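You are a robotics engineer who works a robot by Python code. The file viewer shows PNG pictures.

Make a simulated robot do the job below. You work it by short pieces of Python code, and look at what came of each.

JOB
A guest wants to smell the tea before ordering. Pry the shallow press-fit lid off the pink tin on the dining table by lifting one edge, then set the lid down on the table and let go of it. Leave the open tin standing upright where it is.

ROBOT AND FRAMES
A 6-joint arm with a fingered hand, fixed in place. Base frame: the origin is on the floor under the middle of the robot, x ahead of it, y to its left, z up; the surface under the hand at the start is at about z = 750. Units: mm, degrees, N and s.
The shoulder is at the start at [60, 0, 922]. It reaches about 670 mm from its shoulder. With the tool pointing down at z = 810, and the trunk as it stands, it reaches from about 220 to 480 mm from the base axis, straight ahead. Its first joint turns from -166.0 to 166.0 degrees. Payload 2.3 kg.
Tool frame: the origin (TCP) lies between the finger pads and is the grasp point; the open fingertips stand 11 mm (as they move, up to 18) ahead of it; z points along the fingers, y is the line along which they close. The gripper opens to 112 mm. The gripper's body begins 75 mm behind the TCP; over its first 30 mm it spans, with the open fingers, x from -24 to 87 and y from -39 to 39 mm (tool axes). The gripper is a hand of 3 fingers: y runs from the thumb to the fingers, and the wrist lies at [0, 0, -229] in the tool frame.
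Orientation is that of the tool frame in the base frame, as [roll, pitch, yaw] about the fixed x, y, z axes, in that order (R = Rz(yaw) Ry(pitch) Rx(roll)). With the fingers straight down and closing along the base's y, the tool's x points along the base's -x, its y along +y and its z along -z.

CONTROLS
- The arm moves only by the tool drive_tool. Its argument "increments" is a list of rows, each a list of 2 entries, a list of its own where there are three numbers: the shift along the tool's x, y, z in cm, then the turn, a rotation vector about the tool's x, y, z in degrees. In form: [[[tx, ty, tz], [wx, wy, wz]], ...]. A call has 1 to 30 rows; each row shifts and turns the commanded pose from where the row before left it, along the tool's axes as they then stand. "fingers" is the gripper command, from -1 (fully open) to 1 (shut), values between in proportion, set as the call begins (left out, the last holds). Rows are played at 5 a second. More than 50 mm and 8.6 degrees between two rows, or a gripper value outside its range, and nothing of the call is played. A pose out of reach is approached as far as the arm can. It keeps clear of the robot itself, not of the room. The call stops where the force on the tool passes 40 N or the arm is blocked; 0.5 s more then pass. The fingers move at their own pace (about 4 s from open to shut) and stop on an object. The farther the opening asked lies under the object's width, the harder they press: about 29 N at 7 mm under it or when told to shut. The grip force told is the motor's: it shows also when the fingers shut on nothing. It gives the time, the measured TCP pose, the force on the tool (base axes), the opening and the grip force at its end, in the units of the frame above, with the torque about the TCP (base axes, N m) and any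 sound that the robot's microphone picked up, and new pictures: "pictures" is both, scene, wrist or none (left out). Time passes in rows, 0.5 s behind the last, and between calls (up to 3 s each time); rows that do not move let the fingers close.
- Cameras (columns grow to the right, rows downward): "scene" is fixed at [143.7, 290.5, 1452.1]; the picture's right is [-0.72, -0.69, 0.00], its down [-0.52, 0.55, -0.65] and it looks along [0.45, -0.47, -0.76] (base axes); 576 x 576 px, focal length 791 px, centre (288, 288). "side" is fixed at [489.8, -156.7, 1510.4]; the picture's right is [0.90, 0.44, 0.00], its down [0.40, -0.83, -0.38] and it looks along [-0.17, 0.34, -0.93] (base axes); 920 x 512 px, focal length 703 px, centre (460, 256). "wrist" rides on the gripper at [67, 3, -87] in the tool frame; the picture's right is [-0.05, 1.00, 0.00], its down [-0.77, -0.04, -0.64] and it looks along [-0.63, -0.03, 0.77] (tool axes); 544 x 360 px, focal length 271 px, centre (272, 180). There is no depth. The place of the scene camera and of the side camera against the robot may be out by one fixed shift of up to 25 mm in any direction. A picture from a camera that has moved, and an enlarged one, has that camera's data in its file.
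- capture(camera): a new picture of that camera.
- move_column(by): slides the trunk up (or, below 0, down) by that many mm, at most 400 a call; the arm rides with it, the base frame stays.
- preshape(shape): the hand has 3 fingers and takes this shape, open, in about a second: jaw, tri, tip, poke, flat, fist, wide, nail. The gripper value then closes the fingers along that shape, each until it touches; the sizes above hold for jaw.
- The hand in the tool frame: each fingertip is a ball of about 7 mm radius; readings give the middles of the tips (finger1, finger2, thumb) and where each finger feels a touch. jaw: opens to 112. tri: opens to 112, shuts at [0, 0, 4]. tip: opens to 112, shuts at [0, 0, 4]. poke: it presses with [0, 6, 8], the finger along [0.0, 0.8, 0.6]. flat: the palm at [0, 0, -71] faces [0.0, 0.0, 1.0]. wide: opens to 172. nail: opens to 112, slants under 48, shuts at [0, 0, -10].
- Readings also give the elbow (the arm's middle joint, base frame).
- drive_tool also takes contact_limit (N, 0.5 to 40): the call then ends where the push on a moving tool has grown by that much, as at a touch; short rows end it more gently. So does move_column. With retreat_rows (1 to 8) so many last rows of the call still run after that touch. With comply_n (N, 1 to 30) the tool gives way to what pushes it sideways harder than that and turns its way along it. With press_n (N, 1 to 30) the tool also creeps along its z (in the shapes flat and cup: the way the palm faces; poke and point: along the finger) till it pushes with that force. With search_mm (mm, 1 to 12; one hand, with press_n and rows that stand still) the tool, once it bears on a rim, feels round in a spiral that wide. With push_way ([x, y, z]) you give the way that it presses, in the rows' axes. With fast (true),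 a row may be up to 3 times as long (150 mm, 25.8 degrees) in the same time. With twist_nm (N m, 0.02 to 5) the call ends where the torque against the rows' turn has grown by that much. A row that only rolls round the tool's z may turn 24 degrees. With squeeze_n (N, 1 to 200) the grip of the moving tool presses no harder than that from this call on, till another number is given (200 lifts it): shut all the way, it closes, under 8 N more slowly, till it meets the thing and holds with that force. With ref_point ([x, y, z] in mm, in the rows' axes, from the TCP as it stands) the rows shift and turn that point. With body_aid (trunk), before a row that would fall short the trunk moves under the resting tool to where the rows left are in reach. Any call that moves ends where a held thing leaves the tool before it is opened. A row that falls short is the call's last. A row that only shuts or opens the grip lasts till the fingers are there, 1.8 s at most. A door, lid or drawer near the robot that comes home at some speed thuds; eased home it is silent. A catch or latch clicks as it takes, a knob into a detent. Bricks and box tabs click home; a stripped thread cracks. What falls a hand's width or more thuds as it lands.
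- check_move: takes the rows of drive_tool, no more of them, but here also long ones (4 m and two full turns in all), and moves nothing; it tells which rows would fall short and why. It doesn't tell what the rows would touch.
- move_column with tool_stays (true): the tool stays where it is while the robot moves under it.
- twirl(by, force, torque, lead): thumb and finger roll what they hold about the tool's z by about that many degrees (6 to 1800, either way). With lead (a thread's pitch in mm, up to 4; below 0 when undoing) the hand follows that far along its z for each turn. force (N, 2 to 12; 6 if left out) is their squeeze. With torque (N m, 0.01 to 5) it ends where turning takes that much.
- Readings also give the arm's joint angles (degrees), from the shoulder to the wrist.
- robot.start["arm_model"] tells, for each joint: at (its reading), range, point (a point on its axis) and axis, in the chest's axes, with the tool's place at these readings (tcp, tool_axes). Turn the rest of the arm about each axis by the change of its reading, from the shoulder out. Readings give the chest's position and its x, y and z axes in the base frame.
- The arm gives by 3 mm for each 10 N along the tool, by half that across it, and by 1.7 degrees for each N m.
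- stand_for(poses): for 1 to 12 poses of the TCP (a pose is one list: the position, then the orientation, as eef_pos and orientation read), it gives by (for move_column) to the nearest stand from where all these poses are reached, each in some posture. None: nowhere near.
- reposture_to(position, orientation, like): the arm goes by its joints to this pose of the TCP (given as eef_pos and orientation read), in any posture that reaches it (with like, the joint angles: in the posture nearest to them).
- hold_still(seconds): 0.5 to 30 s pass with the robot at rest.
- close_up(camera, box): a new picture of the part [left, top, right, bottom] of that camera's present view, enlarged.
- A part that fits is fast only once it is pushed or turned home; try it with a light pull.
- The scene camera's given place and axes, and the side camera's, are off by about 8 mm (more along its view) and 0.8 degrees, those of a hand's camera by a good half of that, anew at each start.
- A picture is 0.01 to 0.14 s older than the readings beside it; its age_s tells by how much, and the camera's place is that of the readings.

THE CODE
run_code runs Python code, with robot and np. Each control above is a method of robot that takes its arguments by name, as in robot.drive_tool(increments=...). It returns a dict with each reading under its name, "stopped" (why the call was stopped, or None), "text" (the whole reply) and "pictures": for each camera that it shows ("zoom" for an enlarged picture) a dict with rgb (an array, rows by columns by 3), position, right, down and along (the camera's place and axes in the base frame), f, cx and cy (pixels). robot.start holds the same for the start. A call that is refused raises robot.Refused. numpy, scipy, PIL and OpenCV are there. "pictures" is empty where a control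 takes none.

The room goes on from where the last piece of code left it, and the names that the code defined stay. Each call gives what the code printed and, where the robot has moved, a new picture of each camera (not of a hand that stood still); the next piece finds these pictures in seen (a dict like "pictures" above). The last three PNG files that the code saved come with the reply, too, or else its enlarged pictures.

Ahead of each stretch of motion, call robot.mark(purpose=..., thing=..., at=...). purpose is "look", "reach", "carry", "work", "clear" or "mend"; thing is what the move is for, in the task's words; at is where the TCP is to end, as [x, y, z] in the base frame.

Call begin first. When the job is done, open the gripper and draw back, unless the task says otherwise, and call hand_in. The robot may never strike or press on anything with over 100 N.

Request:
begin()

```text
The code runs in /workdir/runs/start0.
time_s: 0.0
eef_pos: [286.3, 74.5, 1040.2]
orientation: [179.9, 0.2, -180.0]
force: [-0.4, 0.5, 0.4]
moment: [0.0, -0.02, 0.0]
opening: 112.1
grasp_force: 0.1
shape: jaw
fingertips: [[10.0, 61.8, 4.6], [-9.6, 61.3, 5.5], [0.2, -62.5, 4.1]]
joint angles: [-17.6, 9.1, 0.0, 52.7, -74.1, 163.8, -146.6]
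elbow: [121.1, 19.6, 1144.8]
trunk travel left (down, up): [-277.0, 313.0]
chest position: [-0.8, 1.2, 922.7]
chest axes: [[1.0, -0.0002, 0.0007], [0.0002, 1.0, -0.0014], [-0.0007, 0.0014, 1.0]]
at 0 s; pictures: scene, wrist, side
```

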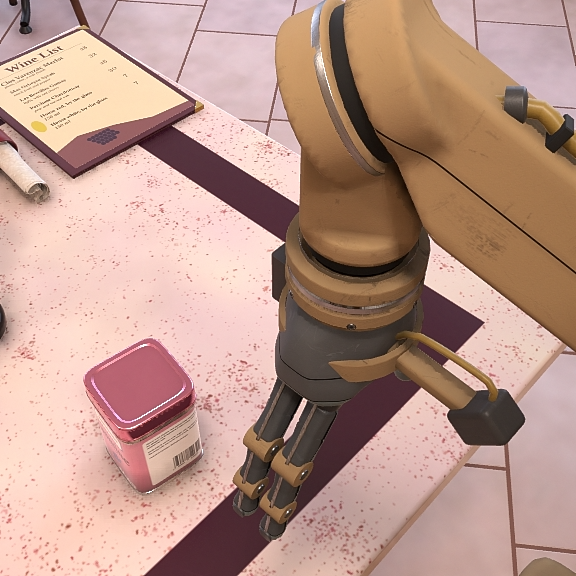

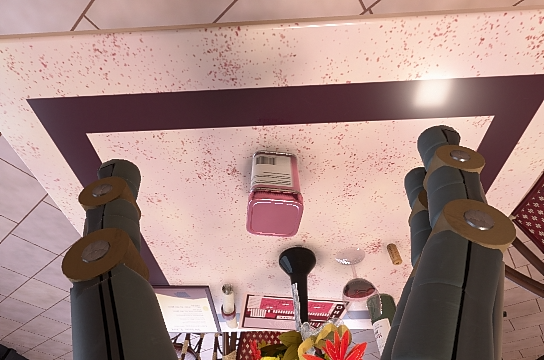

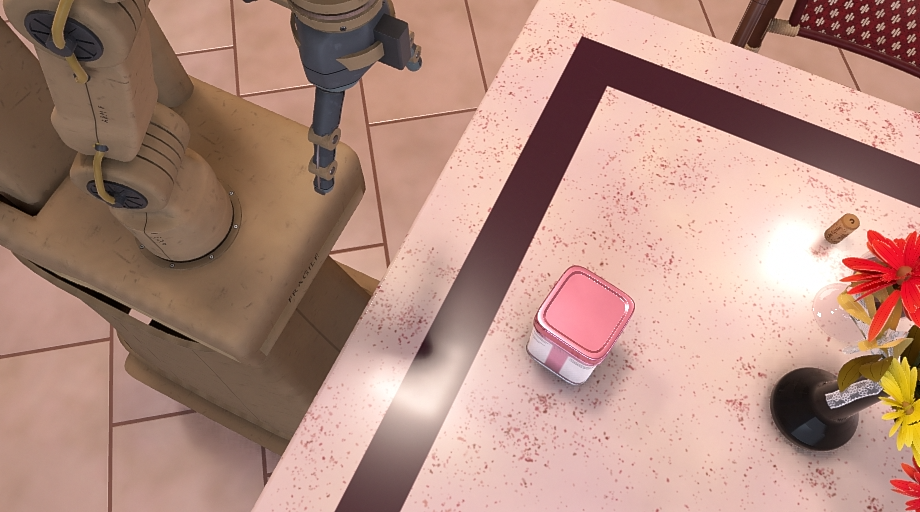

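```python
from PIL import Image
print(robot.start.keys())
print(robot.start['arm_model'])
for k,p in robot.start['pictures'].items():
    print(k,{a:b for a,b in p.items() if a!='rgb'})
Z={}
for nm,cam,box in [('sc','scene',[60,325,230,495]),('sd','side',[510,255,650,395]),('wr','wrist',[225,140,325,240])]:
    r=robot.close_up(camera=cam,box=box)
    p=r['pictures']['zoom']; Z[nm]=p
    print(nm,p['rgb'].shape,{a:b for a,b in p.items() if a!='rgb'})
    Image.fromarray(p['rgb']).save(nm+'.png')
```

```text
dict_keys(['stopped', 'text', 'time_s', 'eef_pos', 'orientation', 'force', 'moment', 'opening', 'grasp_force', 'shape', 'fingertips', 'joint angles', 'elbow', 'trunk travel left (down, up)', 'chest position', 'chest axes', 'pictures', 'arm_model'])
{'at': [-17.58, 9.15, 0.0, 52.66, -74.14, 163.84, -146.56], 'range': [[-164.0, 164.0], [-84.0, 118.0], [0.0, 0.0], [2.0, 147.0], [-164.0, 164.0], [-164.0, 164.0], [-172.0, 172.0]], 'point': [[60.5, -1.1, -141.2], [60.6, -1.3, 0.1], [71.1, 1.9, 67.8], [123.7, 18.4, 221.2], [167.0, 32.0, 279.5], [287.7, 70.1, 347.4], [287.8, 70.3, 277.4]], 'axis': [[-0.0007, 0.0014, -1.0], [-0.302, 0.9533, 0.0015], [0.0, 0.0, 0.0], [-0.302, 0.9533, 0.0015], [0.8405, 0.2655, 0.4723], [0.7236, 0.4783, -0.4976], [0.0019, 0.0025, -1.0]], 'slides': [False, False, False, False, False, False, False], 'tcp': [288.1, 70.7, 118.6], 'tool_axes': [[-1.0, 0.0002, -0.0019], [0.0002, 1.0, 0.0025], [0.0019, 0.0025, -1.0]]}
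scene {'position': array([ 143.7,  290.5, 1452.1]), 'right': array([-0.7246, -0.6892,  0.    ]), 'down': array([-0.524 ,  0.5509, -0.6496]), 'along': array([ 0.4477, -0.4707, -0.7603]), 'f': 791.3, 'cx': 288.0, 'cy': 288.0, 'age_s': 0.1}
wrist {'position': array([ 219.7,   76.4, 1126.7]), 'right': array([ 0.0474,  0.9989, -0.0014]), 'down': array([ 0.7687, -0.0357,  0.6386]), 'along': array([ 0.6378, -0.0314, -0.7696]), 'f': 270.9, 'cx': 272.0, 'cy': 180.0, 'age_s': 0.109}
side {'position': array([ 489.8, -156.7, 1510.4]), 'right': array([0.9002, 0.4356, 0.    ]), 'down': array([ 0.403 , -0.8328, -0.3796]), 'along': array([-0.1653,  0.3417, -0.9252]), 'f': 703.4, 'cx': 460.0, 'cy': 256.0, 'age_s': 0.113}
sc (576, 576, 3) {'position': array([ 143.7,  290.5, 1452.1]), 'right': array([-0.7246, -0.6892,  0.    ]), 'down': array([-0.524 ,  0.5509, -0.6496]), 'along': array([ 0.4477, -0.4707, -0.7603]), 'f': 2681.0, 'cx': 772.5, 'cy': -125.4, 'age_s': 0.1}
sd (512, 920, 3) {'position': array([ 489.8, -156.7, 1510.4]), 'right': array([0.9002, 0.4356, 0.    ]), 'down': array([ 0.403 , -0.8328, -0.3796]), 'along': array([-0.1653,  0.3417, -0.9252]), 'f': 2572.3, 'cx': 21.1, 'cy': 3.7, 'age_s': 0.113}
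wr (360, 544, 3) {'position': array([ 219.7,   76.4, 1126.7]), 'right': array([ 0.0474,  0.9989, -0.0014]), 'down': array([ 0.7687, -0.0357,  0.6386]), 'along': array([ 0.6378, -0.0314, -0.7696]), 'f': 975.1, 'cx': 261.2, 'cy': 144.0, 'age_s': 0.109}
at 0 s; pictures: sc.png, sd.png, wr.png
```

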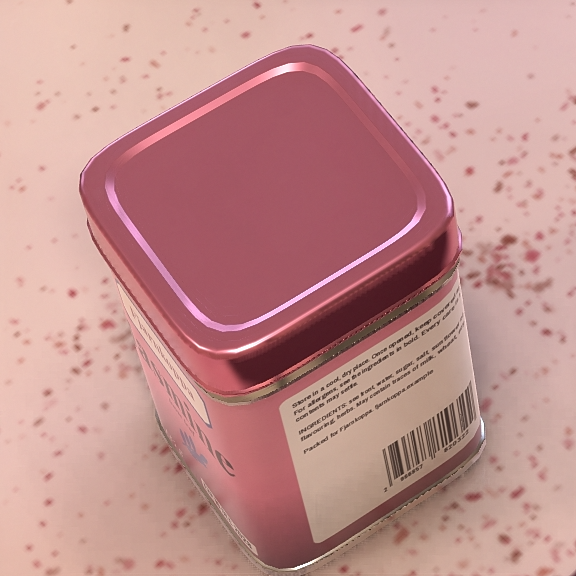

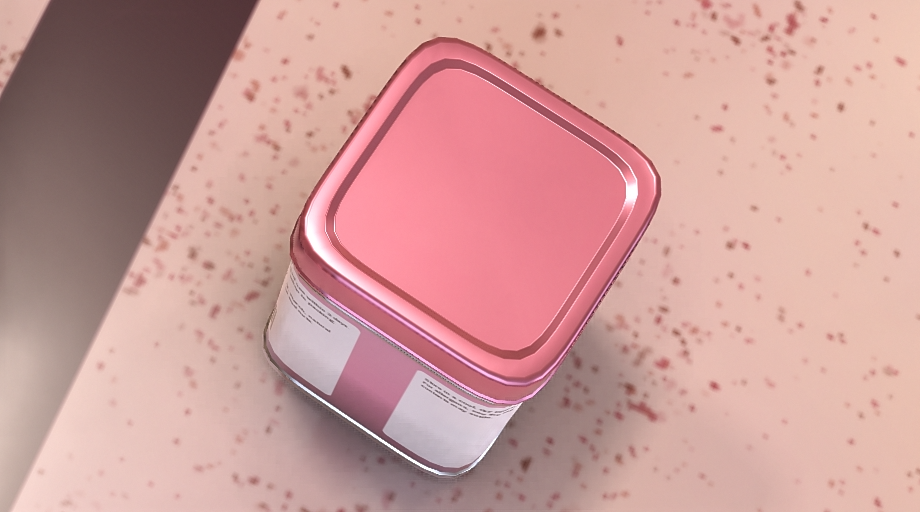

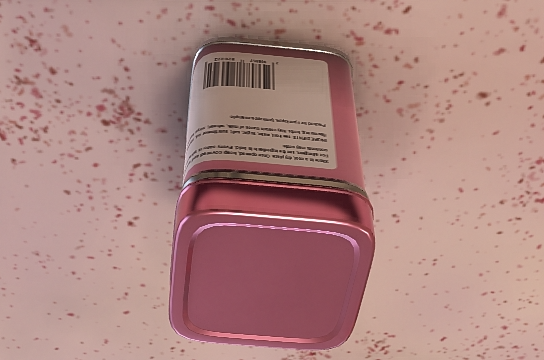

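```python
def ray(p,u,v):
    d=p['along']+p['right']*(u-p['cx'])/p['f']+p['down']*(v-p['cy'])/p['f']
    return np.array(p['position'],float),d/np.linalg.norm(d)
def onz(p,u,v,z):
    o,d=ray(p,u,v); return o+d*(z-o[2])/d[2]
def proj(p,X):
    X=np.asarray(X,float)-p['position']; 
    return np.stack([p['cx']+p['f']*(X@p['right'])/(X@p['along']),p['cy']+p['f']*(X@p['down'])/(X@p['along'])],-1)
def tri(*a):
    A=np.zeros((3,3));b=np.zeros(3)
    for p,u,v in a:
        o,d=ray(p,u,v);M=np.eye(3)-np.outer(d,d);A+=M;b+=M@o
    X=np.linalg.solve(A,b)
    return X,[np.linalg.norm(np.cross(X-ray(*q)[0],ray(*q)[1])) for q in a]
np.set_printoptions(precision=1,suppress=True)
print('lid centre',tri((Z['sc'],266,197),(Z['sd'],481,210),(Z['wr'],271,283)))
print(tri((Z['sc'],266,197),(Z['sd'],481,210)))
print(tri((Z['sc'],266,197),(Z['wr'],271,283)))
print(tri((Z['sd'],481,210),(Z['wr'],271,283)))
S=robot.start['pictures']
# table inlay corners
print('outer corner -y',tri((S['scene'],484,322),(S['wrist'],27,99)))
print('inner corner +y',tri((S['side'],607,86),(S['wrist'],494,116)))
print('cork',tri((S['side'],842,228),(S['wrist'],394,254)))
for z in (750,):
    print(onz(S['scene'],484,322,z),onz(S['wrist'],27,99,z),onz(S['side'],607,86,z),onz(S['wrist'],494,116,z))
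for z in (850,860,870):
  print(z)
  for nm,pts in [('sc',[(190,90),(395,125),(345,298),(140,280)]),('sd',[(357,130),(560,90),(606,285),(410,330)]),('wr',[(275,213),(368,285),(262,350),(173,275)])]:
    print(nm,[onz(Z[nm],u,v,z)[:2] for u,v in pts])
```

```text
lid centre (array([512.7,  81.7, 857.6]), [np.float64(13.926824663563316), np.float64(4.564228344602568), np.float64(15.907802302699519)])
(array([513.1,  90.8, 850.5]), [np.float64(5.391058529781567), np.float64(5.3910585297815)])
(array([545.7,  73.3, 820.2]), [np.float64(11.674370934377194), np.float64(11.674370934377194)])
(array([506.1,  72.4, 871.2]), [np.float64(6.8590505202016505), np.float64(6.859050520201586)])
outer corner -y (array([ 317.4, -158.5,  881.2]), [np.float64(4.550809205905464), np.float64(4.550809205905516)])
inner corner +y (array([423.3, 411.4, 750.6]), [np.float64(7.906715250466486), np.float64(7.906715250466718)])
cork (array([736.1, 326.1, 777.2]), [np.float64(8.16010014522871), np.float64(8.160100145228988)])
[ 362.6 -259.8  750. ] [ 363.1 -286.5  750. ] [421.8 421.7 750. ] [422.  401.6 750. ]
850
sc [array([560.9,  85.5]), array([511. ,  54.2]), array([479. ,  99.4]), array([522. , 132.8])]
sd [array([470.2,  93.6]), array([515.7, 128.5]), array([546.8,  82.2]), array([504.7,  48.1])]
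wr [array([484.3,  68.8]), array([527.7, 106.2]), array([568.6,  59.8]), array([517.9,  25.2])]
860
sc [array([554. ,  88.9]), array([504.9,  58.1]), array([473.4, 102.6]), array([515.7, 135.5])]
sd [array([470.5,  89.8]), array([515.3, 124.2]), array([546. ,  78.6]), array([504.4,  45. ])]
wr [array([474.8,  69.1]), array([516.6, 105.1]), array([556. ,  60.4]), array([507.1,  27. ])]
870
sc [array([547.1,  92.3]), array([498.8,  62. ]), array([467.8, 105.8]), array([509.4, 138.1])]
sd [array([470.8,  86. ]), array([514.9, 119.8]), array([545.1,  74.9]), array([504.2,  41.9])]
wr [array([465.2,  69.4]), array([505.5, 104. ]), array([543.4,  61. ]), array([496.3,  28.9])]
at 0 s; pictures: none, as the robot has not moved
```

```python
from scipy.spatial.transform import Rotation as Rot
from PIL import ImageDraw
def Rof(o): return Rot.from_euler('xyz',o,degrees=True).as_matrix()
st=robot.start
R0=Rof(st['orientation']);P0=np.array(st['eef_pos'])
tips=[P0+R0@np.array(t) for t in st['fingertips']]
print(tips)
for nm,cam,box in [('scf','scene',[200,430,330,560]),('sdf','side',[280,20,460,210]),('sce','scene',[90,385,170,465])]:
    r=robot.close_up(camera=cam,box=box)
    p=r['pictures']['zoom']; Z[nm]=p
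    im=Image.fromarray(p['rgb']);d=ImageDraw.Draw(im)
    for t in tips:
        u,v=proj(p,t);print(nm,u,v, 7*p['f']/np.linalg.norm(t-p['position']))
        d.ellipse([u-3,v-3,u+3,v+3],outline='cyan')
    im.save(nm+'.png')
```

```text
[array([ 276.3,  136.3, 1035.7]), array([ 295.9,  135.8, 1034.8]), array([ 286.1,   12. , 1036. ])]
scf 469.43539175258206 278.06425055750765 52.95653002653712
scf 361.70354644966716 182.40841103916466 52.180991423304775
scf 998.5196082531851 -339.3871651192696 47.14496730735417
sdf 489.6015886584735 141.73898804267924 22.21209843051968
sdf 546.3752299217589 168.05830800749288 22.44886107380343
sdf 309.76298973254734 484.0841463040324 24.427401541455396
sce 1554.8438773225357 775.8914684187772 86.05360606594047
sce 1379.7811650978447 620.4520933748801 84.79336689585053
sce 2414.5981837250556 -227.45827641685747 76.60989952751233
at 0 s; pictures: scf.png, sdf.png, sce.png
```

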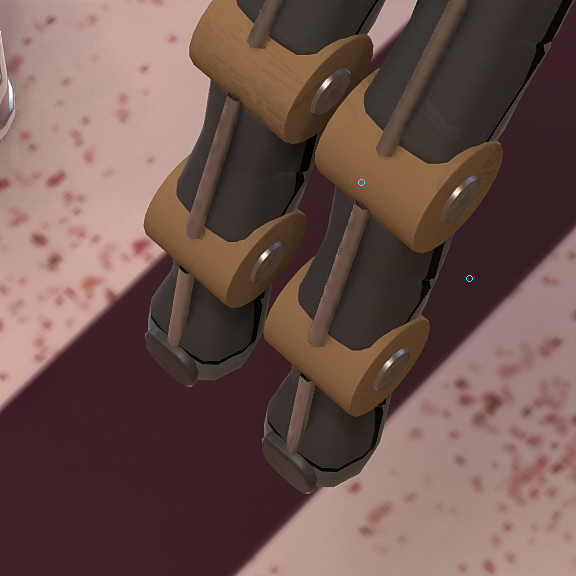

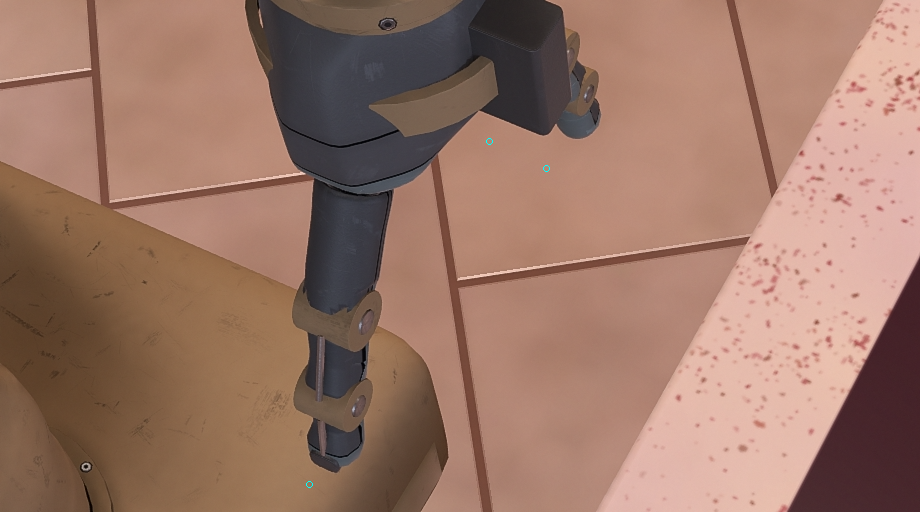

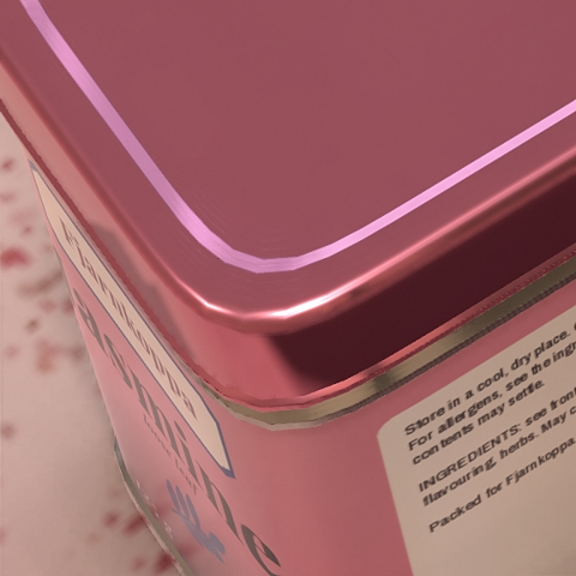

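```python
for nm,cam,box in [('wrf','wrist',[380,110,500,210]),('wrt','wrist',[60,130,180,230])]:
    r=robot.close_up(camera=cam,box=box)
    p=r['pictures']['zoom']; Z[nm]=p
    im=Image.fromarray(p['rgb']);d=ImageDraw.Draw(im)
    for t in tips:
        u,v=proj(p,t);print(nm,u,v)
        d.ellipse([u-2,v-2,u+2,v+2],outline='cyan')
        w=t-p['position'];w/=np.linalg.norm(w);a=np.cross(w,[0,0,1]);a/=np.linalg.norm(a);b=np.cross(w,a)
        c=proj(p,[t+7*(a*np.cos(q)+b*np.sin(q)) for q in np.linspace(0,6.283,40)])
        d.line([tuple(x) for x in c],fill='cyan')
    im.save(nm+'.png')
import cv2
def rect(p,z=750,x0=300,x1=760,y0=-200,y1=360,s=1.5):
    xs=np.arange(x1,x0,-1/s);ys=np.arange(y1,y0,-1/s)
    X,Y=np.meshgrid(xs,ys,indexing='ij')
    uv=proj(p,np.stack([X,Y,np.full_like(X,z)],-1)).astype(np.float32)
    return cv2.remap(p['rgb'],uv[...,0]-0.5,uv[...,1]-0.5,cv2.INTER_CUBIC),uv
Z['wrw']=robot.close_up(camera='wrist',box=[150,80,410,260])['pictures']['zoom']
RR={k:rect(p) for k,p in [('scene',S['scene']),('side',S['side']),('wrist',Z['wrw'])]}
Image.fromarray(np.vstack([RR[k][0] for k in RR])).save('rect.png')
```

```text
wrf 253.0396537501694 95.39684008439511
wrf 190.98829663133307 233.7918601747097
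wrf -854.0894784463787 212.92946395201892
wrt 1405.0396537501695 23.39684008439511
wrt 1342.988296631333 161.7918601747097
wrt 297.91052155362127 140.92946395201892
at 0 s; pictures: wrf.png, wrt.png
```

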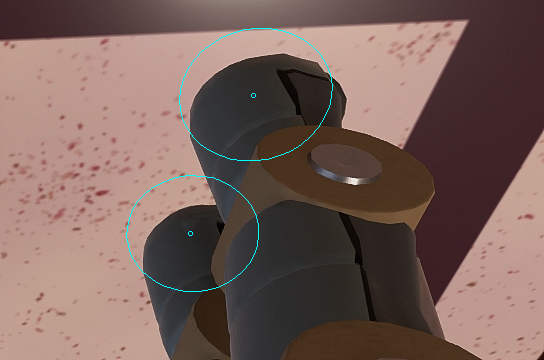

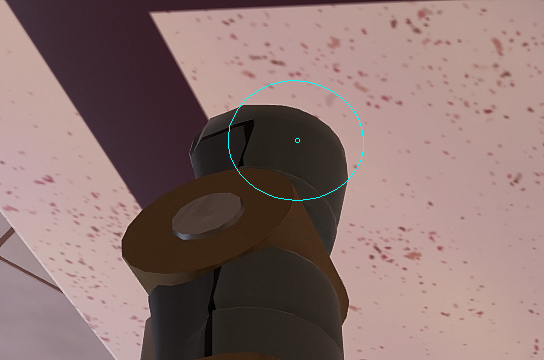

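View /workdir/runs/start0/rect.png

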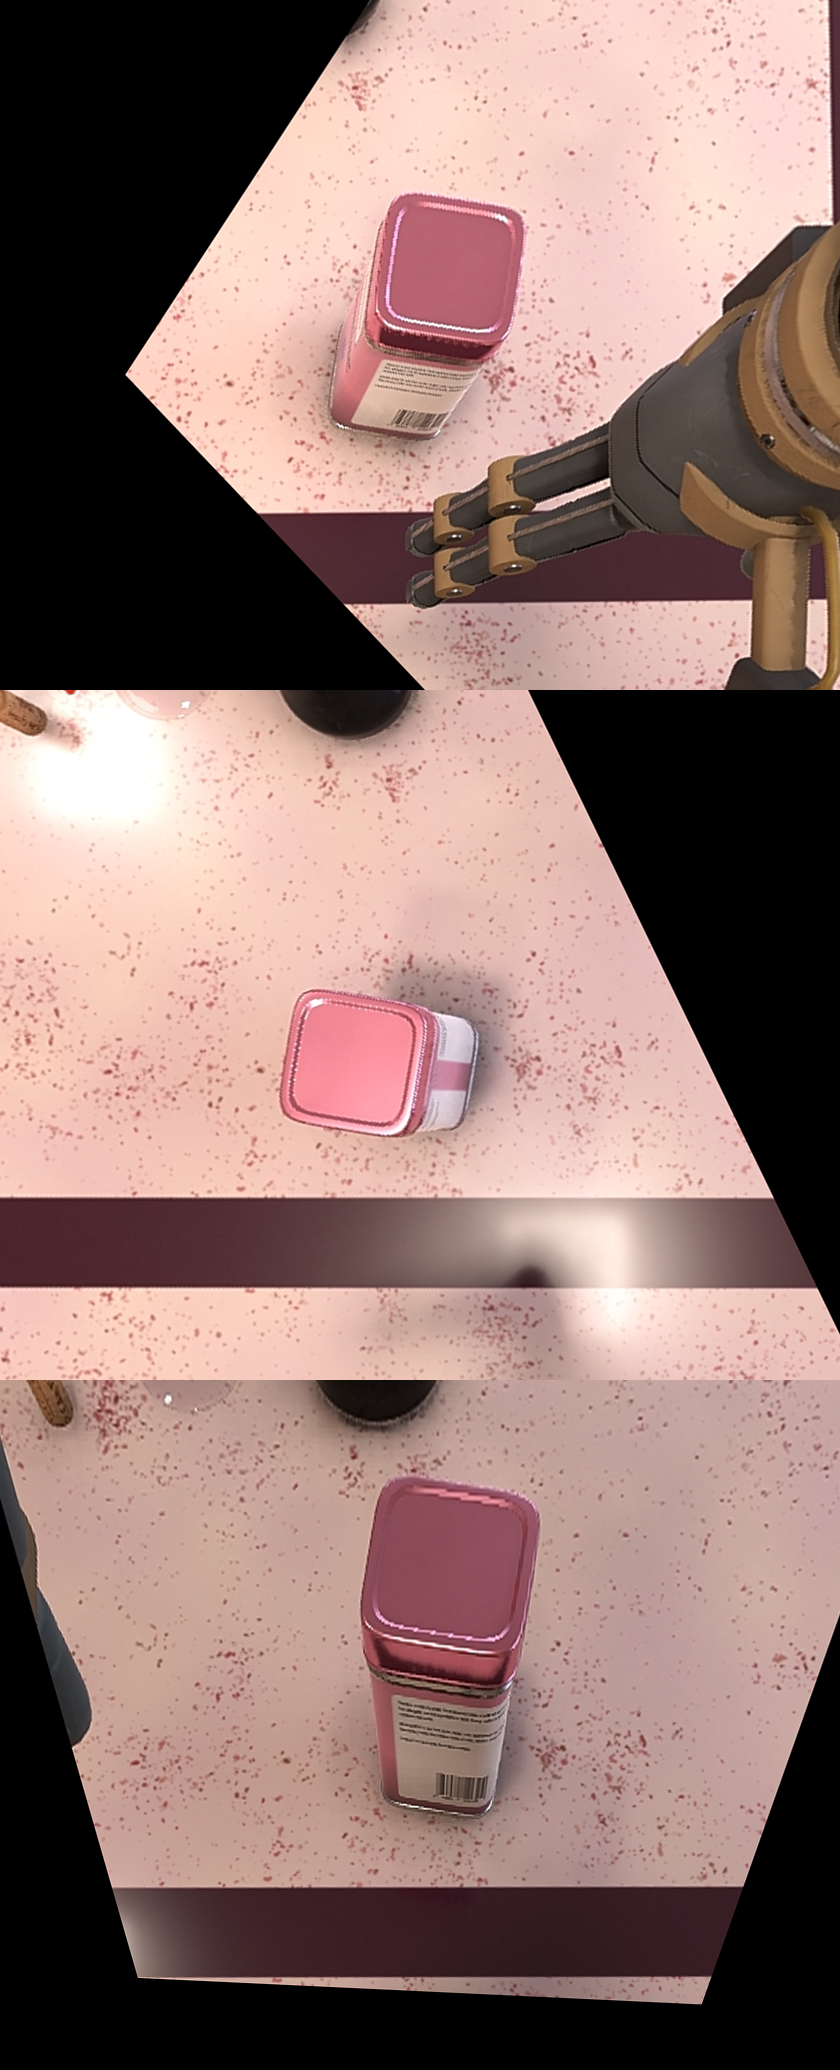

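```python
from scipy.optimize import least_squares
def hp(im):
    g=im[...,1].astype(np.float32)+1
    g=np.log(g); return cv2.GaussianBlur(g,(0,0),1.0)-cv2.GaussianBlur(g,(0,0),5)
H={k:hp(RR[k][0]) for k in RR}
def match(a,b,off,h=24,sr=22):
    out=[]
    A,B=H[a],H[b]
    for i in range(40,A.shape[0]-40,30):
        for j in range(40,A.shape[1]-40,30):
            T=A[i-h:i+h+1,j-h:j+h+1]
            if RR[a][0][i-h-8:i+h+9,j-h-8:j+h+9,0].min()<90: continue
            i2,j2=i+off[0],j+off[1]
            if min(i2,j2)-h-sr<0 or i2+h+sr+1>B.shape[0] or j2+h+sr+1>B.shape[1]: continue
            m=cv2.matchTemplate(B[i2-h-sr:i2+h+sr+1,j2-h-sr:j2+h+sr+1],T,cv2.TM_CCOEFF_NORMED)
            _,mx,_,(x,y)=cv2.minMaxLoc(m)
            if mx<0.75 or x in(0,2*sr) or y in (0,2*sr): continue
            dx=0.5*(m[y,x-1]-m[y,x+1])/(m[y,x-1]-2*mx+m[y,x+1]);dy=0.5*(m[y-1,x]-m[y+1,x])/(m[y-1,x]-2*mx+m[y+1,x])
            out.append((i,j,i2-sr+y+dy,j2-sr+x+dx))
    out=np.array(out)
    W=lambda i,j:np.stack([760-i/1.5,360-j/1.5,np.full_like(i,750.)],-1)
    return proj(S[a],W(out[:,0],out[:,1])),proj(S[b],W(out[:,2],out[:,3]))
M={('wrist','side'):match('wrist','side',(0,-28)),('wrist','scene'):match('wrist','scene',(5,-55)),('side','scene'):match('side','scene',(5,-28))}
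print({k:len(v[0]) for k,v in M.items()})
def tofull(nm,cam,uv):
    p=Z[nm];q=S[cam];uv=np.array(uv,float)
    return np.stack([q['cx']+(uv[...,0]-p['cx'])*q['f']/p['f'],q['cy']+(uv[...,1]-p['cy'])*q['f']/p['f']],-1)
def adj(p,x):
    q=dict(p);R=Rot.from_rotvec(x[3:6],degrees=True).as_matrix()
    q['position']=p['position']+x[:3]
    for k in('right','down','along'):q[k]=R@p[k]
    return q
def onzv(p,uv,z):
    uv=np.atleast_2d(uv)
    d=p['along']+np.outer((uv[:,0]-p['cx'])/p['f'],p['right'])+np.outer((uv[:,1]-p['cy'])/p['f'],p['down'])
    return p['position']+d*((z-p['position'][2])/d[:,2])[:,None]
def sdf(P,c,yaw,w,r,w2=None):
    a=np.radians(yaw);d=P[:,:2]-c
    q=np.abs(np.stack([d@[np.cos(a),np.sin(a)],d@[-np.sin(a),np.cos(a)]],-1))-(np.array([w,w if w2 is None else w2])-r)
    return np.linalg.norm(np.maximum(q,0),axis=1)+np.minimum(q.max(1),0)-r
tipobs=[('scene',0,tofull('scf','scene',[322,432])),('scene',1,tofull('scf','scene',[206,326])),('side',1,tofull('sdf','side',[578,116])),('side',2,tofull('sdf','side',[336,441])),
 ('wrist',0,tofull('wrf','wrist',[266,121])),('wrist',1,tofull('wrf','wrist',[205,262])),('wrist',2,tofull('wrt','wrist',[276,165]))]
ring={'scene':tofull('sc','scene',[(200,112),(297,67),(370,125),(421,198),(320,283),(225,329),(150,252),(110,190)]),
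      'side':tofull('sd','side',[(450,63),(540,104),(632,190),(590,272),(510,354),(420,312),(331,225),(372,145)]),
      'wrist':tofull('wr','wrist',[(275,228),(350,238),(351,290),(333,337),(262,338),(193,329),(189,280),(199,229)])}
top={'scene':tofull('sc','scene',[(81,178),(97,152),(190,98),(280,50),(305,44),(335,54),(390,118),(445,185)]),
     'side':tofull('sd','side',[(310,197),(360,122),(412,52),(440,37),(470,44),(555,93),(640,147),(658,175)]),
     'wrist':tofull('wr','wrist',[(171,280),(169,320),(176,337),(192,345),(260,348),(325,350),(345,341),(356,322),(366,280)])}
bot={'scene':tofull('sc','scene',[(486,448),(470,474),(400,520),(320,569)]),
     'side':tofull('sd','side',[(264,345),(278,375),(350,424),(420,468),(450,477),(472,466)]),
     'wrist':tofull('wr','wrist',[(200,47),(222,38),(275,40),(330,45),(350,54)])}
names=['scene','side','wrist']
def res(x,show=False):
    C={k:adj(S[k],x[6*i:6*i+6]) for i,k in enumerate(names)}
    sh=x[18:21];zt=x[21];c=x[22:24];yaw,zl,wr_,rr,wl,rl,wb=x[24:31]
    r=[sh/14,(x[0:3]-sh)/6,(x[6:9]-sh)/6,x[3:6]/.5,x[9:12]/.5,x[12:15]/3,x[15:18]/.3,[(zt-750)/8]]
    for (a,b),(ua,ub) in M.items():
        r.append((onzv(C[a],ua,zt)-onzv(C[b],ub,zt))[:,:2].ravel()/0.6)
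    for cam,i,uv in tipobs:
        r.append((proj(C[cam],tips[i])-uv)*np.linalg.norm(tips[i]-C[cam]['position'])/C[cam]['f']/1.2)
    for k in names:
        r.append(sdf(onzv(C[k],ring[k],zl-0.5),c,yaw,wr_,rr)/.5)
        r.append(sdf(onzv(C[k],top[k],zl-0.7),c,yaw,wl,rl)/.5)
        r.append(sdf(onzv(C[k],bot[k],zt+.5),c,yaw,wb,rl)/.7)
    if show:
        for q in r: print(np.array(q) if len(q)<10 else np.std(q))
    return np.concatenate(r)
x0=np.zeros(31);x0[21:]=[750,510,68,-8,860,31,9,38,13,37]
sol=least_squares(res,x0,loss='soft_l1');x=sol.x
np.set_printoptions(precision=2,suppress=True)
print(x[:18].reshape(3,6),x[18:]);res(x,True)
print(np.sqrt(np.diag(np.linalg.inv(sol.jac.T@sol.jac)))[18:])
XB=x.copy()
```

```text
{('wrist', 'side'): 135, ('wrist', 'scene'): 93, ('side', 'scene'): 68}
[[  9.38 -30.76 -33.32  -0.71  -0.37  -0.68]
 [ -8.78  -7.17 -17.19  -0.1   -0.22   0.18]
 [  0.3    0.21  -4.65   0.12   0.05   0.08]] [  0.2  -12.51 -21.05 754.5  500.49  66.77  -9.02 869.35  31.34  12.31
  36.94  14.08  36.96]
[ 0.01 -0.89 -1.5 ]
[ 1.53 -3.04 -2.04]
[-1.5   0.89  0.64]
[-1.41 -0.73 -1.35]
[-0.2  -0.44  0.37]
[ 0.1   0.07 -1.55]
[0.4  0.16 0.27]
[0.56]
0.07615111030571522
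0.1872150980296875
3.6962853867508145
[ 0.06 -0.2 ]
[-0.11 -0.39]
[0.32 0.51]
[ 0.26 -0.44]
[ 0.34 -0.39]
[-0.2  -0.49]
[-0.11 -0.01]
[ 0.05 -0.38  0.22 -0.63 -1.21  0.2  -0.58 -0.64]
[ 0.18  0.29 -0.06 -0.96  0.53  0.01 -0.54 -0.84]
[ 0.58  1.51  1.26 -0.18]
[-0.43  1.5  -0.25  0.4  -0.18  2.95 -0.71 -0.1 ]
[-0.29  0.44 -0.65  0.25 -1.44  0.15  0.16  0.06]
[-0.99 -0.08 -0.01 -1.02 -0.05 -0.93]
[ 0.12  0.87  0.63  1.25 -1.06  0.15 -1.32  1.71]
[ 1.12  0.36  3.34  4.38  1.02 -0.81 -1.67 -0.13 -1.01]
[-1.24 -1.38  0.7   0.89  1.97]
[8.36 8.48 7.97 2.74 2.05 0.99 0.56 1.8  0.33 0.83 0.37 0.86 0.41]
at 0 s; pictures: none, as the robot has not moved
```

```python
C={k:adj(S[k],XB[6*i:6*i+6]) for i,k in enumerate(names)}
def tinaxes(yaw):
    a=np.radians(yaw);return np.array([np.cos(a),np.sin(a),0]),np.array([-np.sin(a),np.cos(a),0])
ex,ey=tinaxes(-9.0);c0=np.array([500.5,66.8,0])
def onplane(p,uv,P,n):
    o,d=ray(p,*uv);return o+d*((P-o)@n)/(d@n)
for uv in [(450,235),(452,262),(458,338),(460,348),(463,372)]:
    print('sc',uv,onplane(C['scene'],tofull('sce','scene',uv),c0-ex*37,ex))
for uv in [(275,214),(275,207),(276,184),(276,180),(276,173)]:
    print('wr',uv,onplane(C['wrist'],tofull('wr','wrist',uv),c0-ex*37,ex))
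def Rgrasp(yaw,lean):
    return Rot.from_euler('z',yaw,degrees=True).as_matrix()@Rot.from_euler('y',-lean,degrees=True).as_matrix()@np.diag([-1.,1,-1])
def rows_of(poses):
    out=[]
    for (p0,r0),(p1,r1) in zip(poses[:-1],poses[1:]):
        out.append([list(map(float,r0.T@(p1-p0)/10)),list(map(float,Rot.from_matrix(r0.T@r1).as_rotvec(degrees=True)))])
    return out
def eul(R): return list(map(float,Rot.from_matrix(R).as_euler('xyz',degrees=True)))
for lean in (0,5,8,12,16):
    Rg=Rgrasp(-9,lean);Pg=np.array([500.5,66.8,863])-Rg[:,2]*10
    print(lean,Rg[:,2],robot.check_move(increments=rows_of([(P0,R0),(Pg-Rg[:,2]*45,Rg),(Pg,Rg)]))['text'])
    print(robot.stand_for(poses=[list(map(float,Pg-Rg[:,2]*45))+eul(Rg),list(map(float,Pg))+eul(Rg)])['text'])
```

```text
sc (450, 235) [465.35  81.42 868.6 ]
sc (452, 262) [465.43  81.91 863.4 ]
sc (458, 338) [465.65  83.27 848.41]
sc (460, 348) [465.65  83.31 846.25]
sc (463, 372) [465.7   83.63 841.25]
wr (275, 214) [463.63  70.51 867.4 ]
wr (275, 207) [463.63  70.55 863.73]
wr (276, 184) [463.71  71.07 851.18]
wr (276, 180) [463.72  71.1  848.93]
wr (276, 173) [463.73  71.14 844.95]
0 [ 0.  0. -1.] would fall short: row 1, 2 (row 1: joint 5 at its end (1 is at the shoulder); short by 124.0 mm and 5.0 degrees; no clear posture reaches the last pose from here; it does with the tool turned by [18.0, -24.0, 0.0] degrees about the base axes; with body_aid the robot looks for a place from which the rows are in reach)
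fingertips at the last pose, as now bent (base frame): [[501.0, 127.0, 868.0], [521.0, 124.0, 868.0], [492.0, 2.0, 869.0]]
by: None
5 [ 0.09 -0.01 -1.  ] would fall short: row 1, 2 (row 1: the arm is stretched; short by 84.0 mm and 3.0 degrees; the last pose is in reach with the trunk moved by 50.0 mm; with body_aid the robot looks for a place from which the rows are in reach)
fingertips at the last pose, as now bent (base frame): [[501.0, 127.0, 867.0], [521.0, 124.0, 869.0], [491.0, 2.0, 869.0]]
by: None
8 [ 0.14 -0.02 -0.99] would fall short: row 1, 2 (row 1: the arm is stretched; short by 57.0 mm and 2.0 degrees; the last pose is in reach with the trunk moved by 50.0 mm; with body_aid the robot looks for a place from which the rows are in reach)
fingertips at the last pose, as now bent (base frame): [[501.0, 127.0, 867.0], [520.0, 124.0, 870.0], [491.0, 2.0, 869.0]]
by: 200.0
12 [ 0.21 -0.03 -0.98] would fall short: row 1 (row 1: the arm is stretched; short by 6.0 mm and 0.0 degrees; another posture of the arm reaches the last pose; with body_aid the robot looks for a place from which the rows are in reach)
fingertips at the last pose, as now bent (base frame): [[500.0, 128.0, 866.0], [520.0, 124.0, 870.0], [490.0, 3.0, 869.0]]
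by: 200.0
16 [ 0.27 -0.04 -0.96] every row is in reach
fingertips at the last pose, as now bent (base frame): [[500.0, 128.0, 865.0], [519.0, 125.0, 871.0], [490.0, 3.0, 869.0]]
by: 200.0
at 0 s; pictures: scene, wrist, side
```

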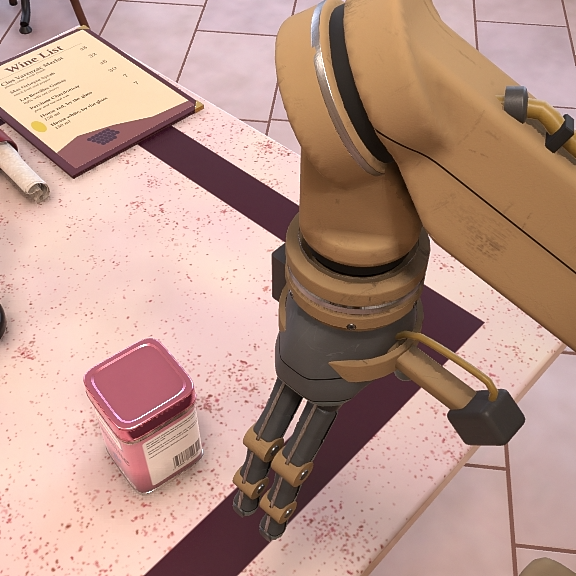

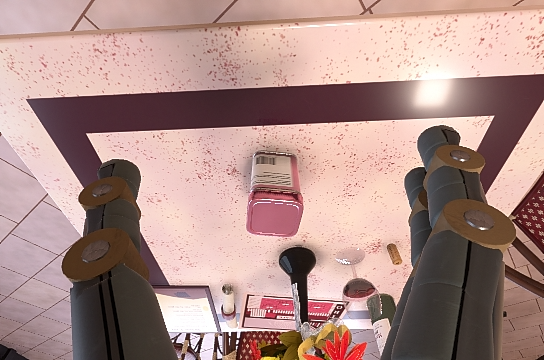

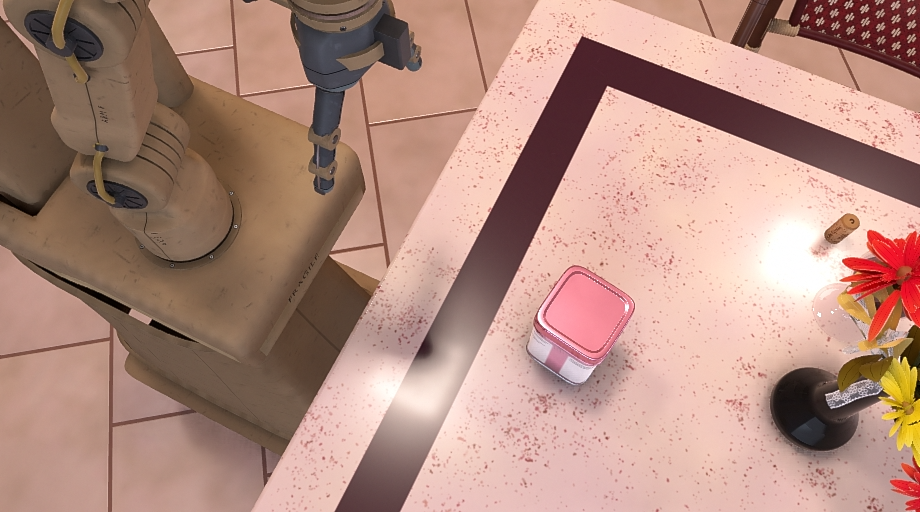

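```python
am=st['arm_model'];q0=np.array(am['at'])
def fk(q,dz=0):
    p=np.array(am['tcp']);R=np.array(am['tool_axes']).T
    for i in range(6,-1,-1):
        a=np.array(am['axis'][i])
        if np.linalg.norm(a)<.5: continue
        Q=Rot.from_rotvec(a/np.linalg.norm(a)*(q[i]-q0[i]),degrees=True).as_matrix();o=np.array(am['point'][i])
        p=o+Q@(p-o);R=Q@R
    return p+np.array(st['chest position'])+[0,0,dz],R
idx=[0,1,3,4,5,6]
def ik(P,R,q,dz=0):
    def f(v):
        qq=q.copy();qq[idx]=v;p,r=fk(qq,dz)
        return np.r_[p-P,3*Rot.from_matrix(r.T@R).as_rotvec(degrees=True)]
    s=least_squares(f,q[idx]);qq=q.copy();qq[idx]=s.x;return qq,np.linalg.norm(s.fun)
def slerp(Ra,Rb,t): return Ra@Rot.from_rotvec(Rot.from_matrix(Ra.T@Rb).as_rotvec()*t).as_matrix()
for lean,dz in ((16,0),(18,0),(12,80)):
    Rg=Rgrasp(-9,lean);Pg=np.array([500.5,66.8,860])-Rg[:,2]*10
    piv=np.array([500.5,66.8,855])-ey*37
    Q=Rot.from_rotvec(ex*14,degrees=True).as_matrix()
    Pp=piv+Q@(Pg-piv)
    way=[(P0,R0),(Pg-Rg[:,2]*55,Rg),(Pg,Rg),(Pp,Q@Rg),(Pp+[0,0,30],Q@Rg),(np.array([480,-45,890]),Rg),(np.array([480,-45,772]),Rg)]
    q=q0.copy();print(lean,dz)
    for (pa,ra),(pb,rb) in zip(way[:-1],way[1:]):
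        for t in np.linspace(0,1,8)[1:]:
            q,e=ik(pa+(pb-pa)*t,slerp(ra,rb,t),q,dz)
        print(pb,q,round(e,2))
```

```text
16 0
[482.8   69.6  922.48] [-12.5   37.77   0.    44.73 -36.41  99.29 -99.01] 0.0
[497.78  67.23 869.61] [-11.66  40.16   0.    54.86 -29.91  83.02 -91.92] 0.0
[497.05  62.65 878.13] [ -3.18  34.33   0.    64.56  -9.69  73.8  -99.89] 0.0
[497.05  62.65 908.13] [  -3.18   34.97    0.     55.38  -14.14   84.3  -101.96] 0.0
[480 -45 890] [   5.54   31.9     0.     63.75  -24.19   80.87 -109.38] 0.0
[480 -45 772] [  5.57  38.67   0.    84.49 -13.97  47.51 -97.96] 0.0
18 0
[480.66  69.94 921.82] [-13.07  33.46   0.    53.16 -34.13  91.54 -94.54] 0.0
[497.45  67.28 869.51] [-12.08  37.38   0.    60.47 -28.89  77.24 -88.71] 0.0
[496.73  62.73 878.03] [ -3.54  31.93   0.    69.3   -8.23  68.5  -98.  ] 0.0
[496.73  62.73 908.03] [ -3.54  32.08   0.    60.98 -12.39  78.42 -99.76] 0.0
[480 -45 890] [   5.47   29.43    0.     68.5   -22.48   75.55 -107.29] 0.0
[480 -45 772] [  5.49  37.14   0.    88.04 -13.01  42.79 -96.24] 0.0
12 80
[487.15  68.91 923.58] [-11.4   41.74   0.    57.95 -27.97  81.81 -91.83] 0.0
[498.45  67.13 869.78] [-10.82  47.67   0.    61.47 -24.11  70.07 -87.5 ] 0.0
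[497.72  62.51 878.29] [  -2.51   42.54    0.     70.59   -2.95   61.84 -100.68] 0.0
[497.72  62.51 908.29] [  -2.51   40.63    0.     65.86   -6.5    69.68 -101.36] 0.0
[480 -45 890] [   5.7    38.94    0.     72.09  -19.17   66.82 -104.56] 0.0
[480 -45 772] [  5.72  52.6    0.    80.29 -11.83  40.74 -96.27] 0.0
at 0 s; pictures: none, as the robot has not moved
```

```python
def ease(n): 
    t=np.linspace(0,1,n+1);return (1-np.cos(np.pi*t))/2
def line(pa,ra,pb,rb,n): return [(pa+(pb-pa)*t,slerp(ra,rb,t)) for t in ease(n)]
def pose(r): return np.array(r['eef_pos'],float),Rof(r['orientation'])
def tipsof(r):
    P,R=pose(r);return np.array([P+R@np.array(t) for t in r['fingertips']])
Rg=Rgrasp(-9,16);Pg=np.array([500.5,66.8,860])-Rg[:,2]*10
Ppre=Pg-Rg[:,2]*50
robot.mark(purpose='reach',thing='lid of the pink tin',at=[float(v) for v in Pg])
r=robot.drive_tool(increments=rows_of(line(P0,R0,Ppre,Rg,14)),fingers=-0.78,pictures='wrist')
print(r['text']);print(Ppre,eul(Rg));print(tipsof(r))
W1=r['pictures']['wrist'];r1=r
Image.fromarray(W1['rgb']).resize((1088,720),Image.LANCZOS).save('w1.png')
```

```text
time_s: 3.2
eef_pos: [483.5, 67.0, 917.1]
orientation: [-179.9, 15.7, 171.1]
force: [-1.0, 0.5, -0.6]
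moment: [0.02, -0.04, 0.01]
opening: 98.7
grasp_force: 0.0
shape: jaw
fingertips: [[9.9, 57.2, 4.1], [-9.3, 57.5, 4.0], [-0.6, -57.1, 4.4]]
joint angles: [-11.8, 37.6, 0.0, 46.2, -35.5, 97.7, -98.9]
elbow: [218.1, 37.7, 1084.7]
joints allow a turn about the tool's z of: [270.0, -70.0]
trunk travel left (down, up): [-277.0, 313.0]
chest position: [-0.4, 1.2, 922.7]
chest axes: [[1.0, 0.0, 0.0002], [0.0, 1.0, -0.0014], [-0.0002, 0.0014, 1.0]]
[484.17  69.39 917.68] [180.0, 15.999999999999996, 171.0]
[[484.06 124.8  910.38]
 [502.34 122.24 915.67]
 [476.39  10.31 913.12]]
at 3 s; pictures: scene, wrist, side, w1.png
```

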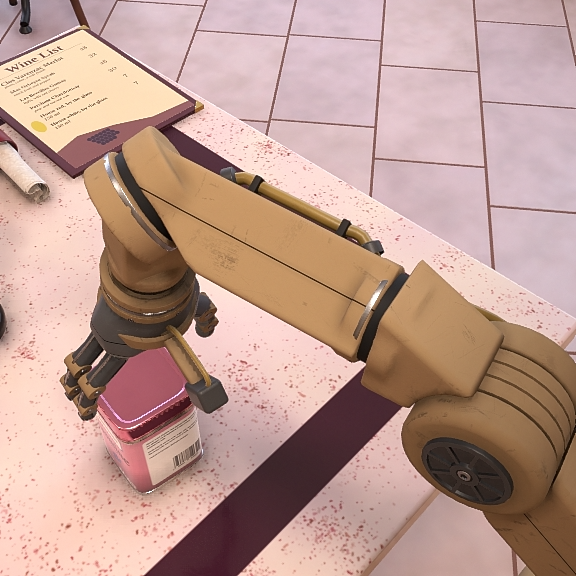

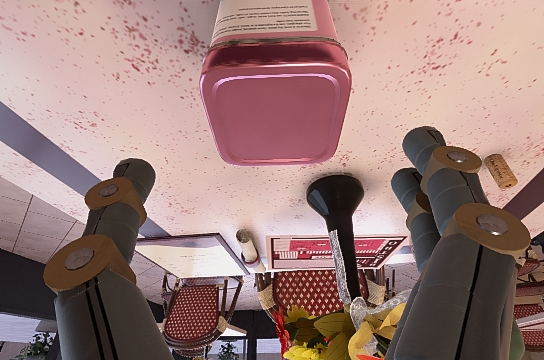

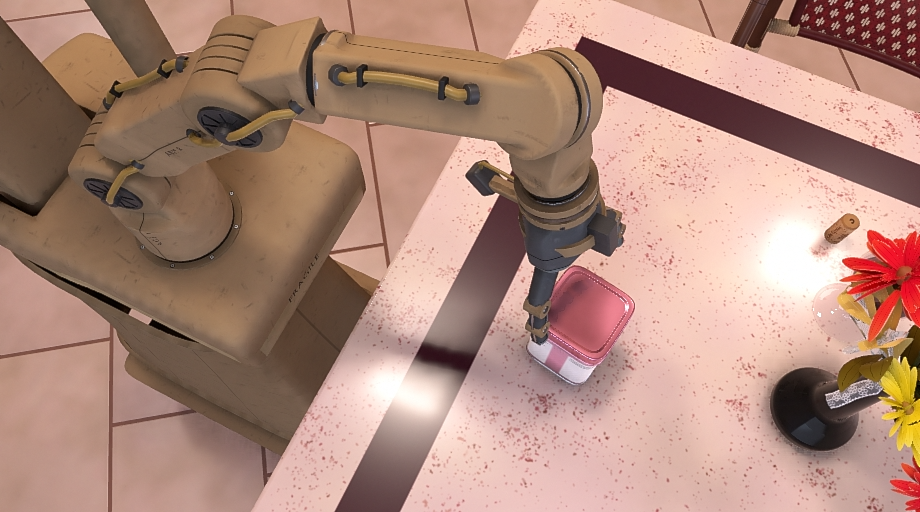

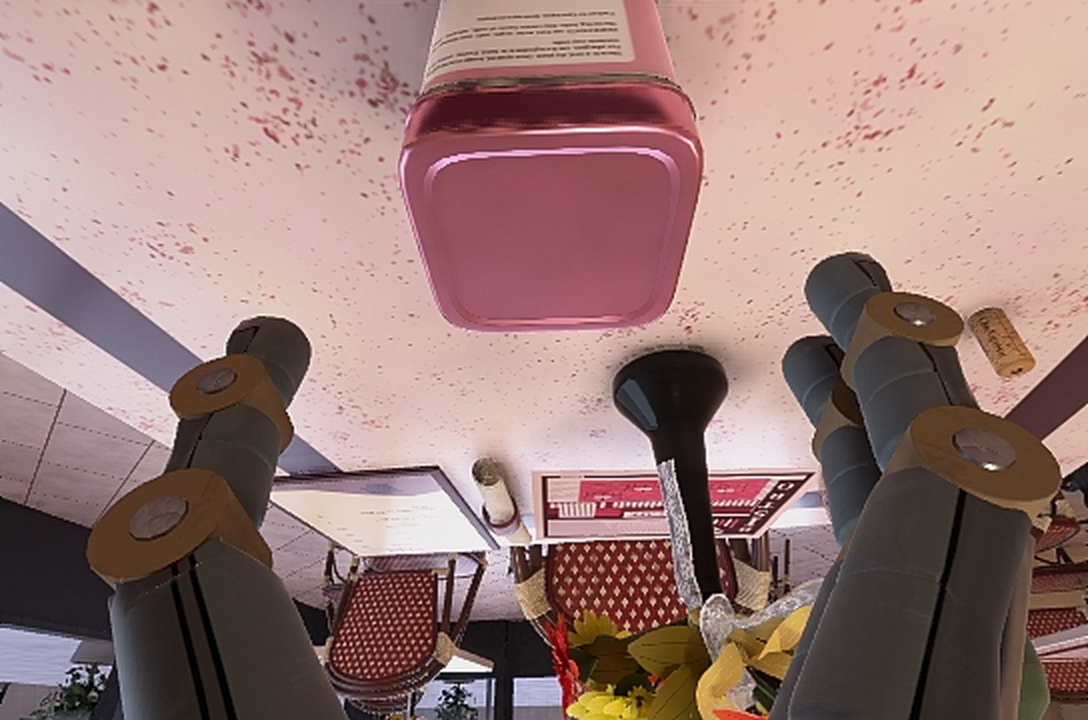

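```python
rr=robot.close_up(camera='wrist',box=[140,10,412,190]);Z['w1']=rr['pictures']['zoom'];print(rr['text'])
print({a:b for a,b in Z['w1'].items() if a!='rgb'});print({a:b for a,b in W1.items() if a!='rgb'});print({a:b for a,b in seen['wrist'].items() if a!='rgb'})
def camR(p): return np.stack([p['right'],p['down'],p['along']],1)
def adjw(p,x):
    T=camR(p)@camR(S['wrist']).T
    return adj(p,np.r_[T@x[:3],T@x[3:6]])
def rsq(c,yaw,w,r,z):
    ex,ey=tinaxes(yaw);o=[]
    for k,(sx,sy) in enumerate([(1,1),(-1,1),(-1,-1),(1,-1)]):
        for a in np.linspace(k*np.pi/2,(k+1)*np.pi/2,8):
            o.append(np.array([c[0],c[1],z])+ex*(sx*(w-r)+r*np.cos(a))+ey*(sy*(w-r)+r*np.sin(a)))
    return np.array(o+[o[0]])
def overlay(p,name,curves,s=2,pts=()):
    im=Image.fromarray(p['rgb']);im=im.resize((im.width*s,im.height*s),Image.LANCZOS);d=ImageDraw.Draw(im)
    for cu in curves: d.line([tuple(v*s) for v in proj(p,cu)],fill='cyan')
    for t in pts:
        u,v=proj(p,t)*s;q=7*s*p['f']/np.linalg.norm(t-p['position']);d.ellipse([u-q,v-q,u+q,v+q],outline='lime')
    im.save(name)
x=XB
cur=[rsq(x[22:24],x[24],x[26],x[27],x[25]-.5),rsq(x[22:24],x[24],x[28],x[29],x[25]-.7)]
overlay(adjw(Z['w1'],x[12:18]),'a.png',cur)
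Z['sc1']=robot.close_up(camera='scene',box=[45,330,215,500])['pictures']['zoom']
Z['sd1']=robot.close_up(camera='side',box=[510,255,650,395])['pictures']['zoom']
overlay(adj(Z['sc1'],x[0:6]),'b.png',cur,1,tipsof(r1));overlay(adj(Z['sd1'],x[6:12]),'c.png',cur,1,tipsof(r1))
```

```text
2.00 times; it has an f, cx and cy of its own
{'position': array([397.8,  83. , 983.1]), 'right': array([0.2 , 0.98, 0.01]), 'down': array([ 0.56, -0.12,  0.82]), 'along': array([ 0.81, -0.16, -0.57]), 'f': 541.7, 'cx': 264.0, 'cy': 340.0, 'age_s': 0.119}
{'position': array([397.8,  83. , 983.1]), 'right': array([0.2 , 0.98, 0.01]), 'down': array([ 0.56, -0.12,  0.82]), 'along': array([ 0.81, -0.16, -0.57]), 'f': 270.9, 'cx': 272.0, 'cy': 180.0, 'age_s': 0.119}
{'position': array([397.8,  83. , 983.1]), 'right': array([0.2 , 0.98, 0.01]), 'down': array([ 0.56, -0.12,  0.82]), 'along': array([ 0.81, -0.16, -0.57]), 'f': 270.9, 'cx': 272.0, 'cy': 180.0, 'age_s': 0.119}
at 3 s; pictures: a.png, b.png, c.png
```

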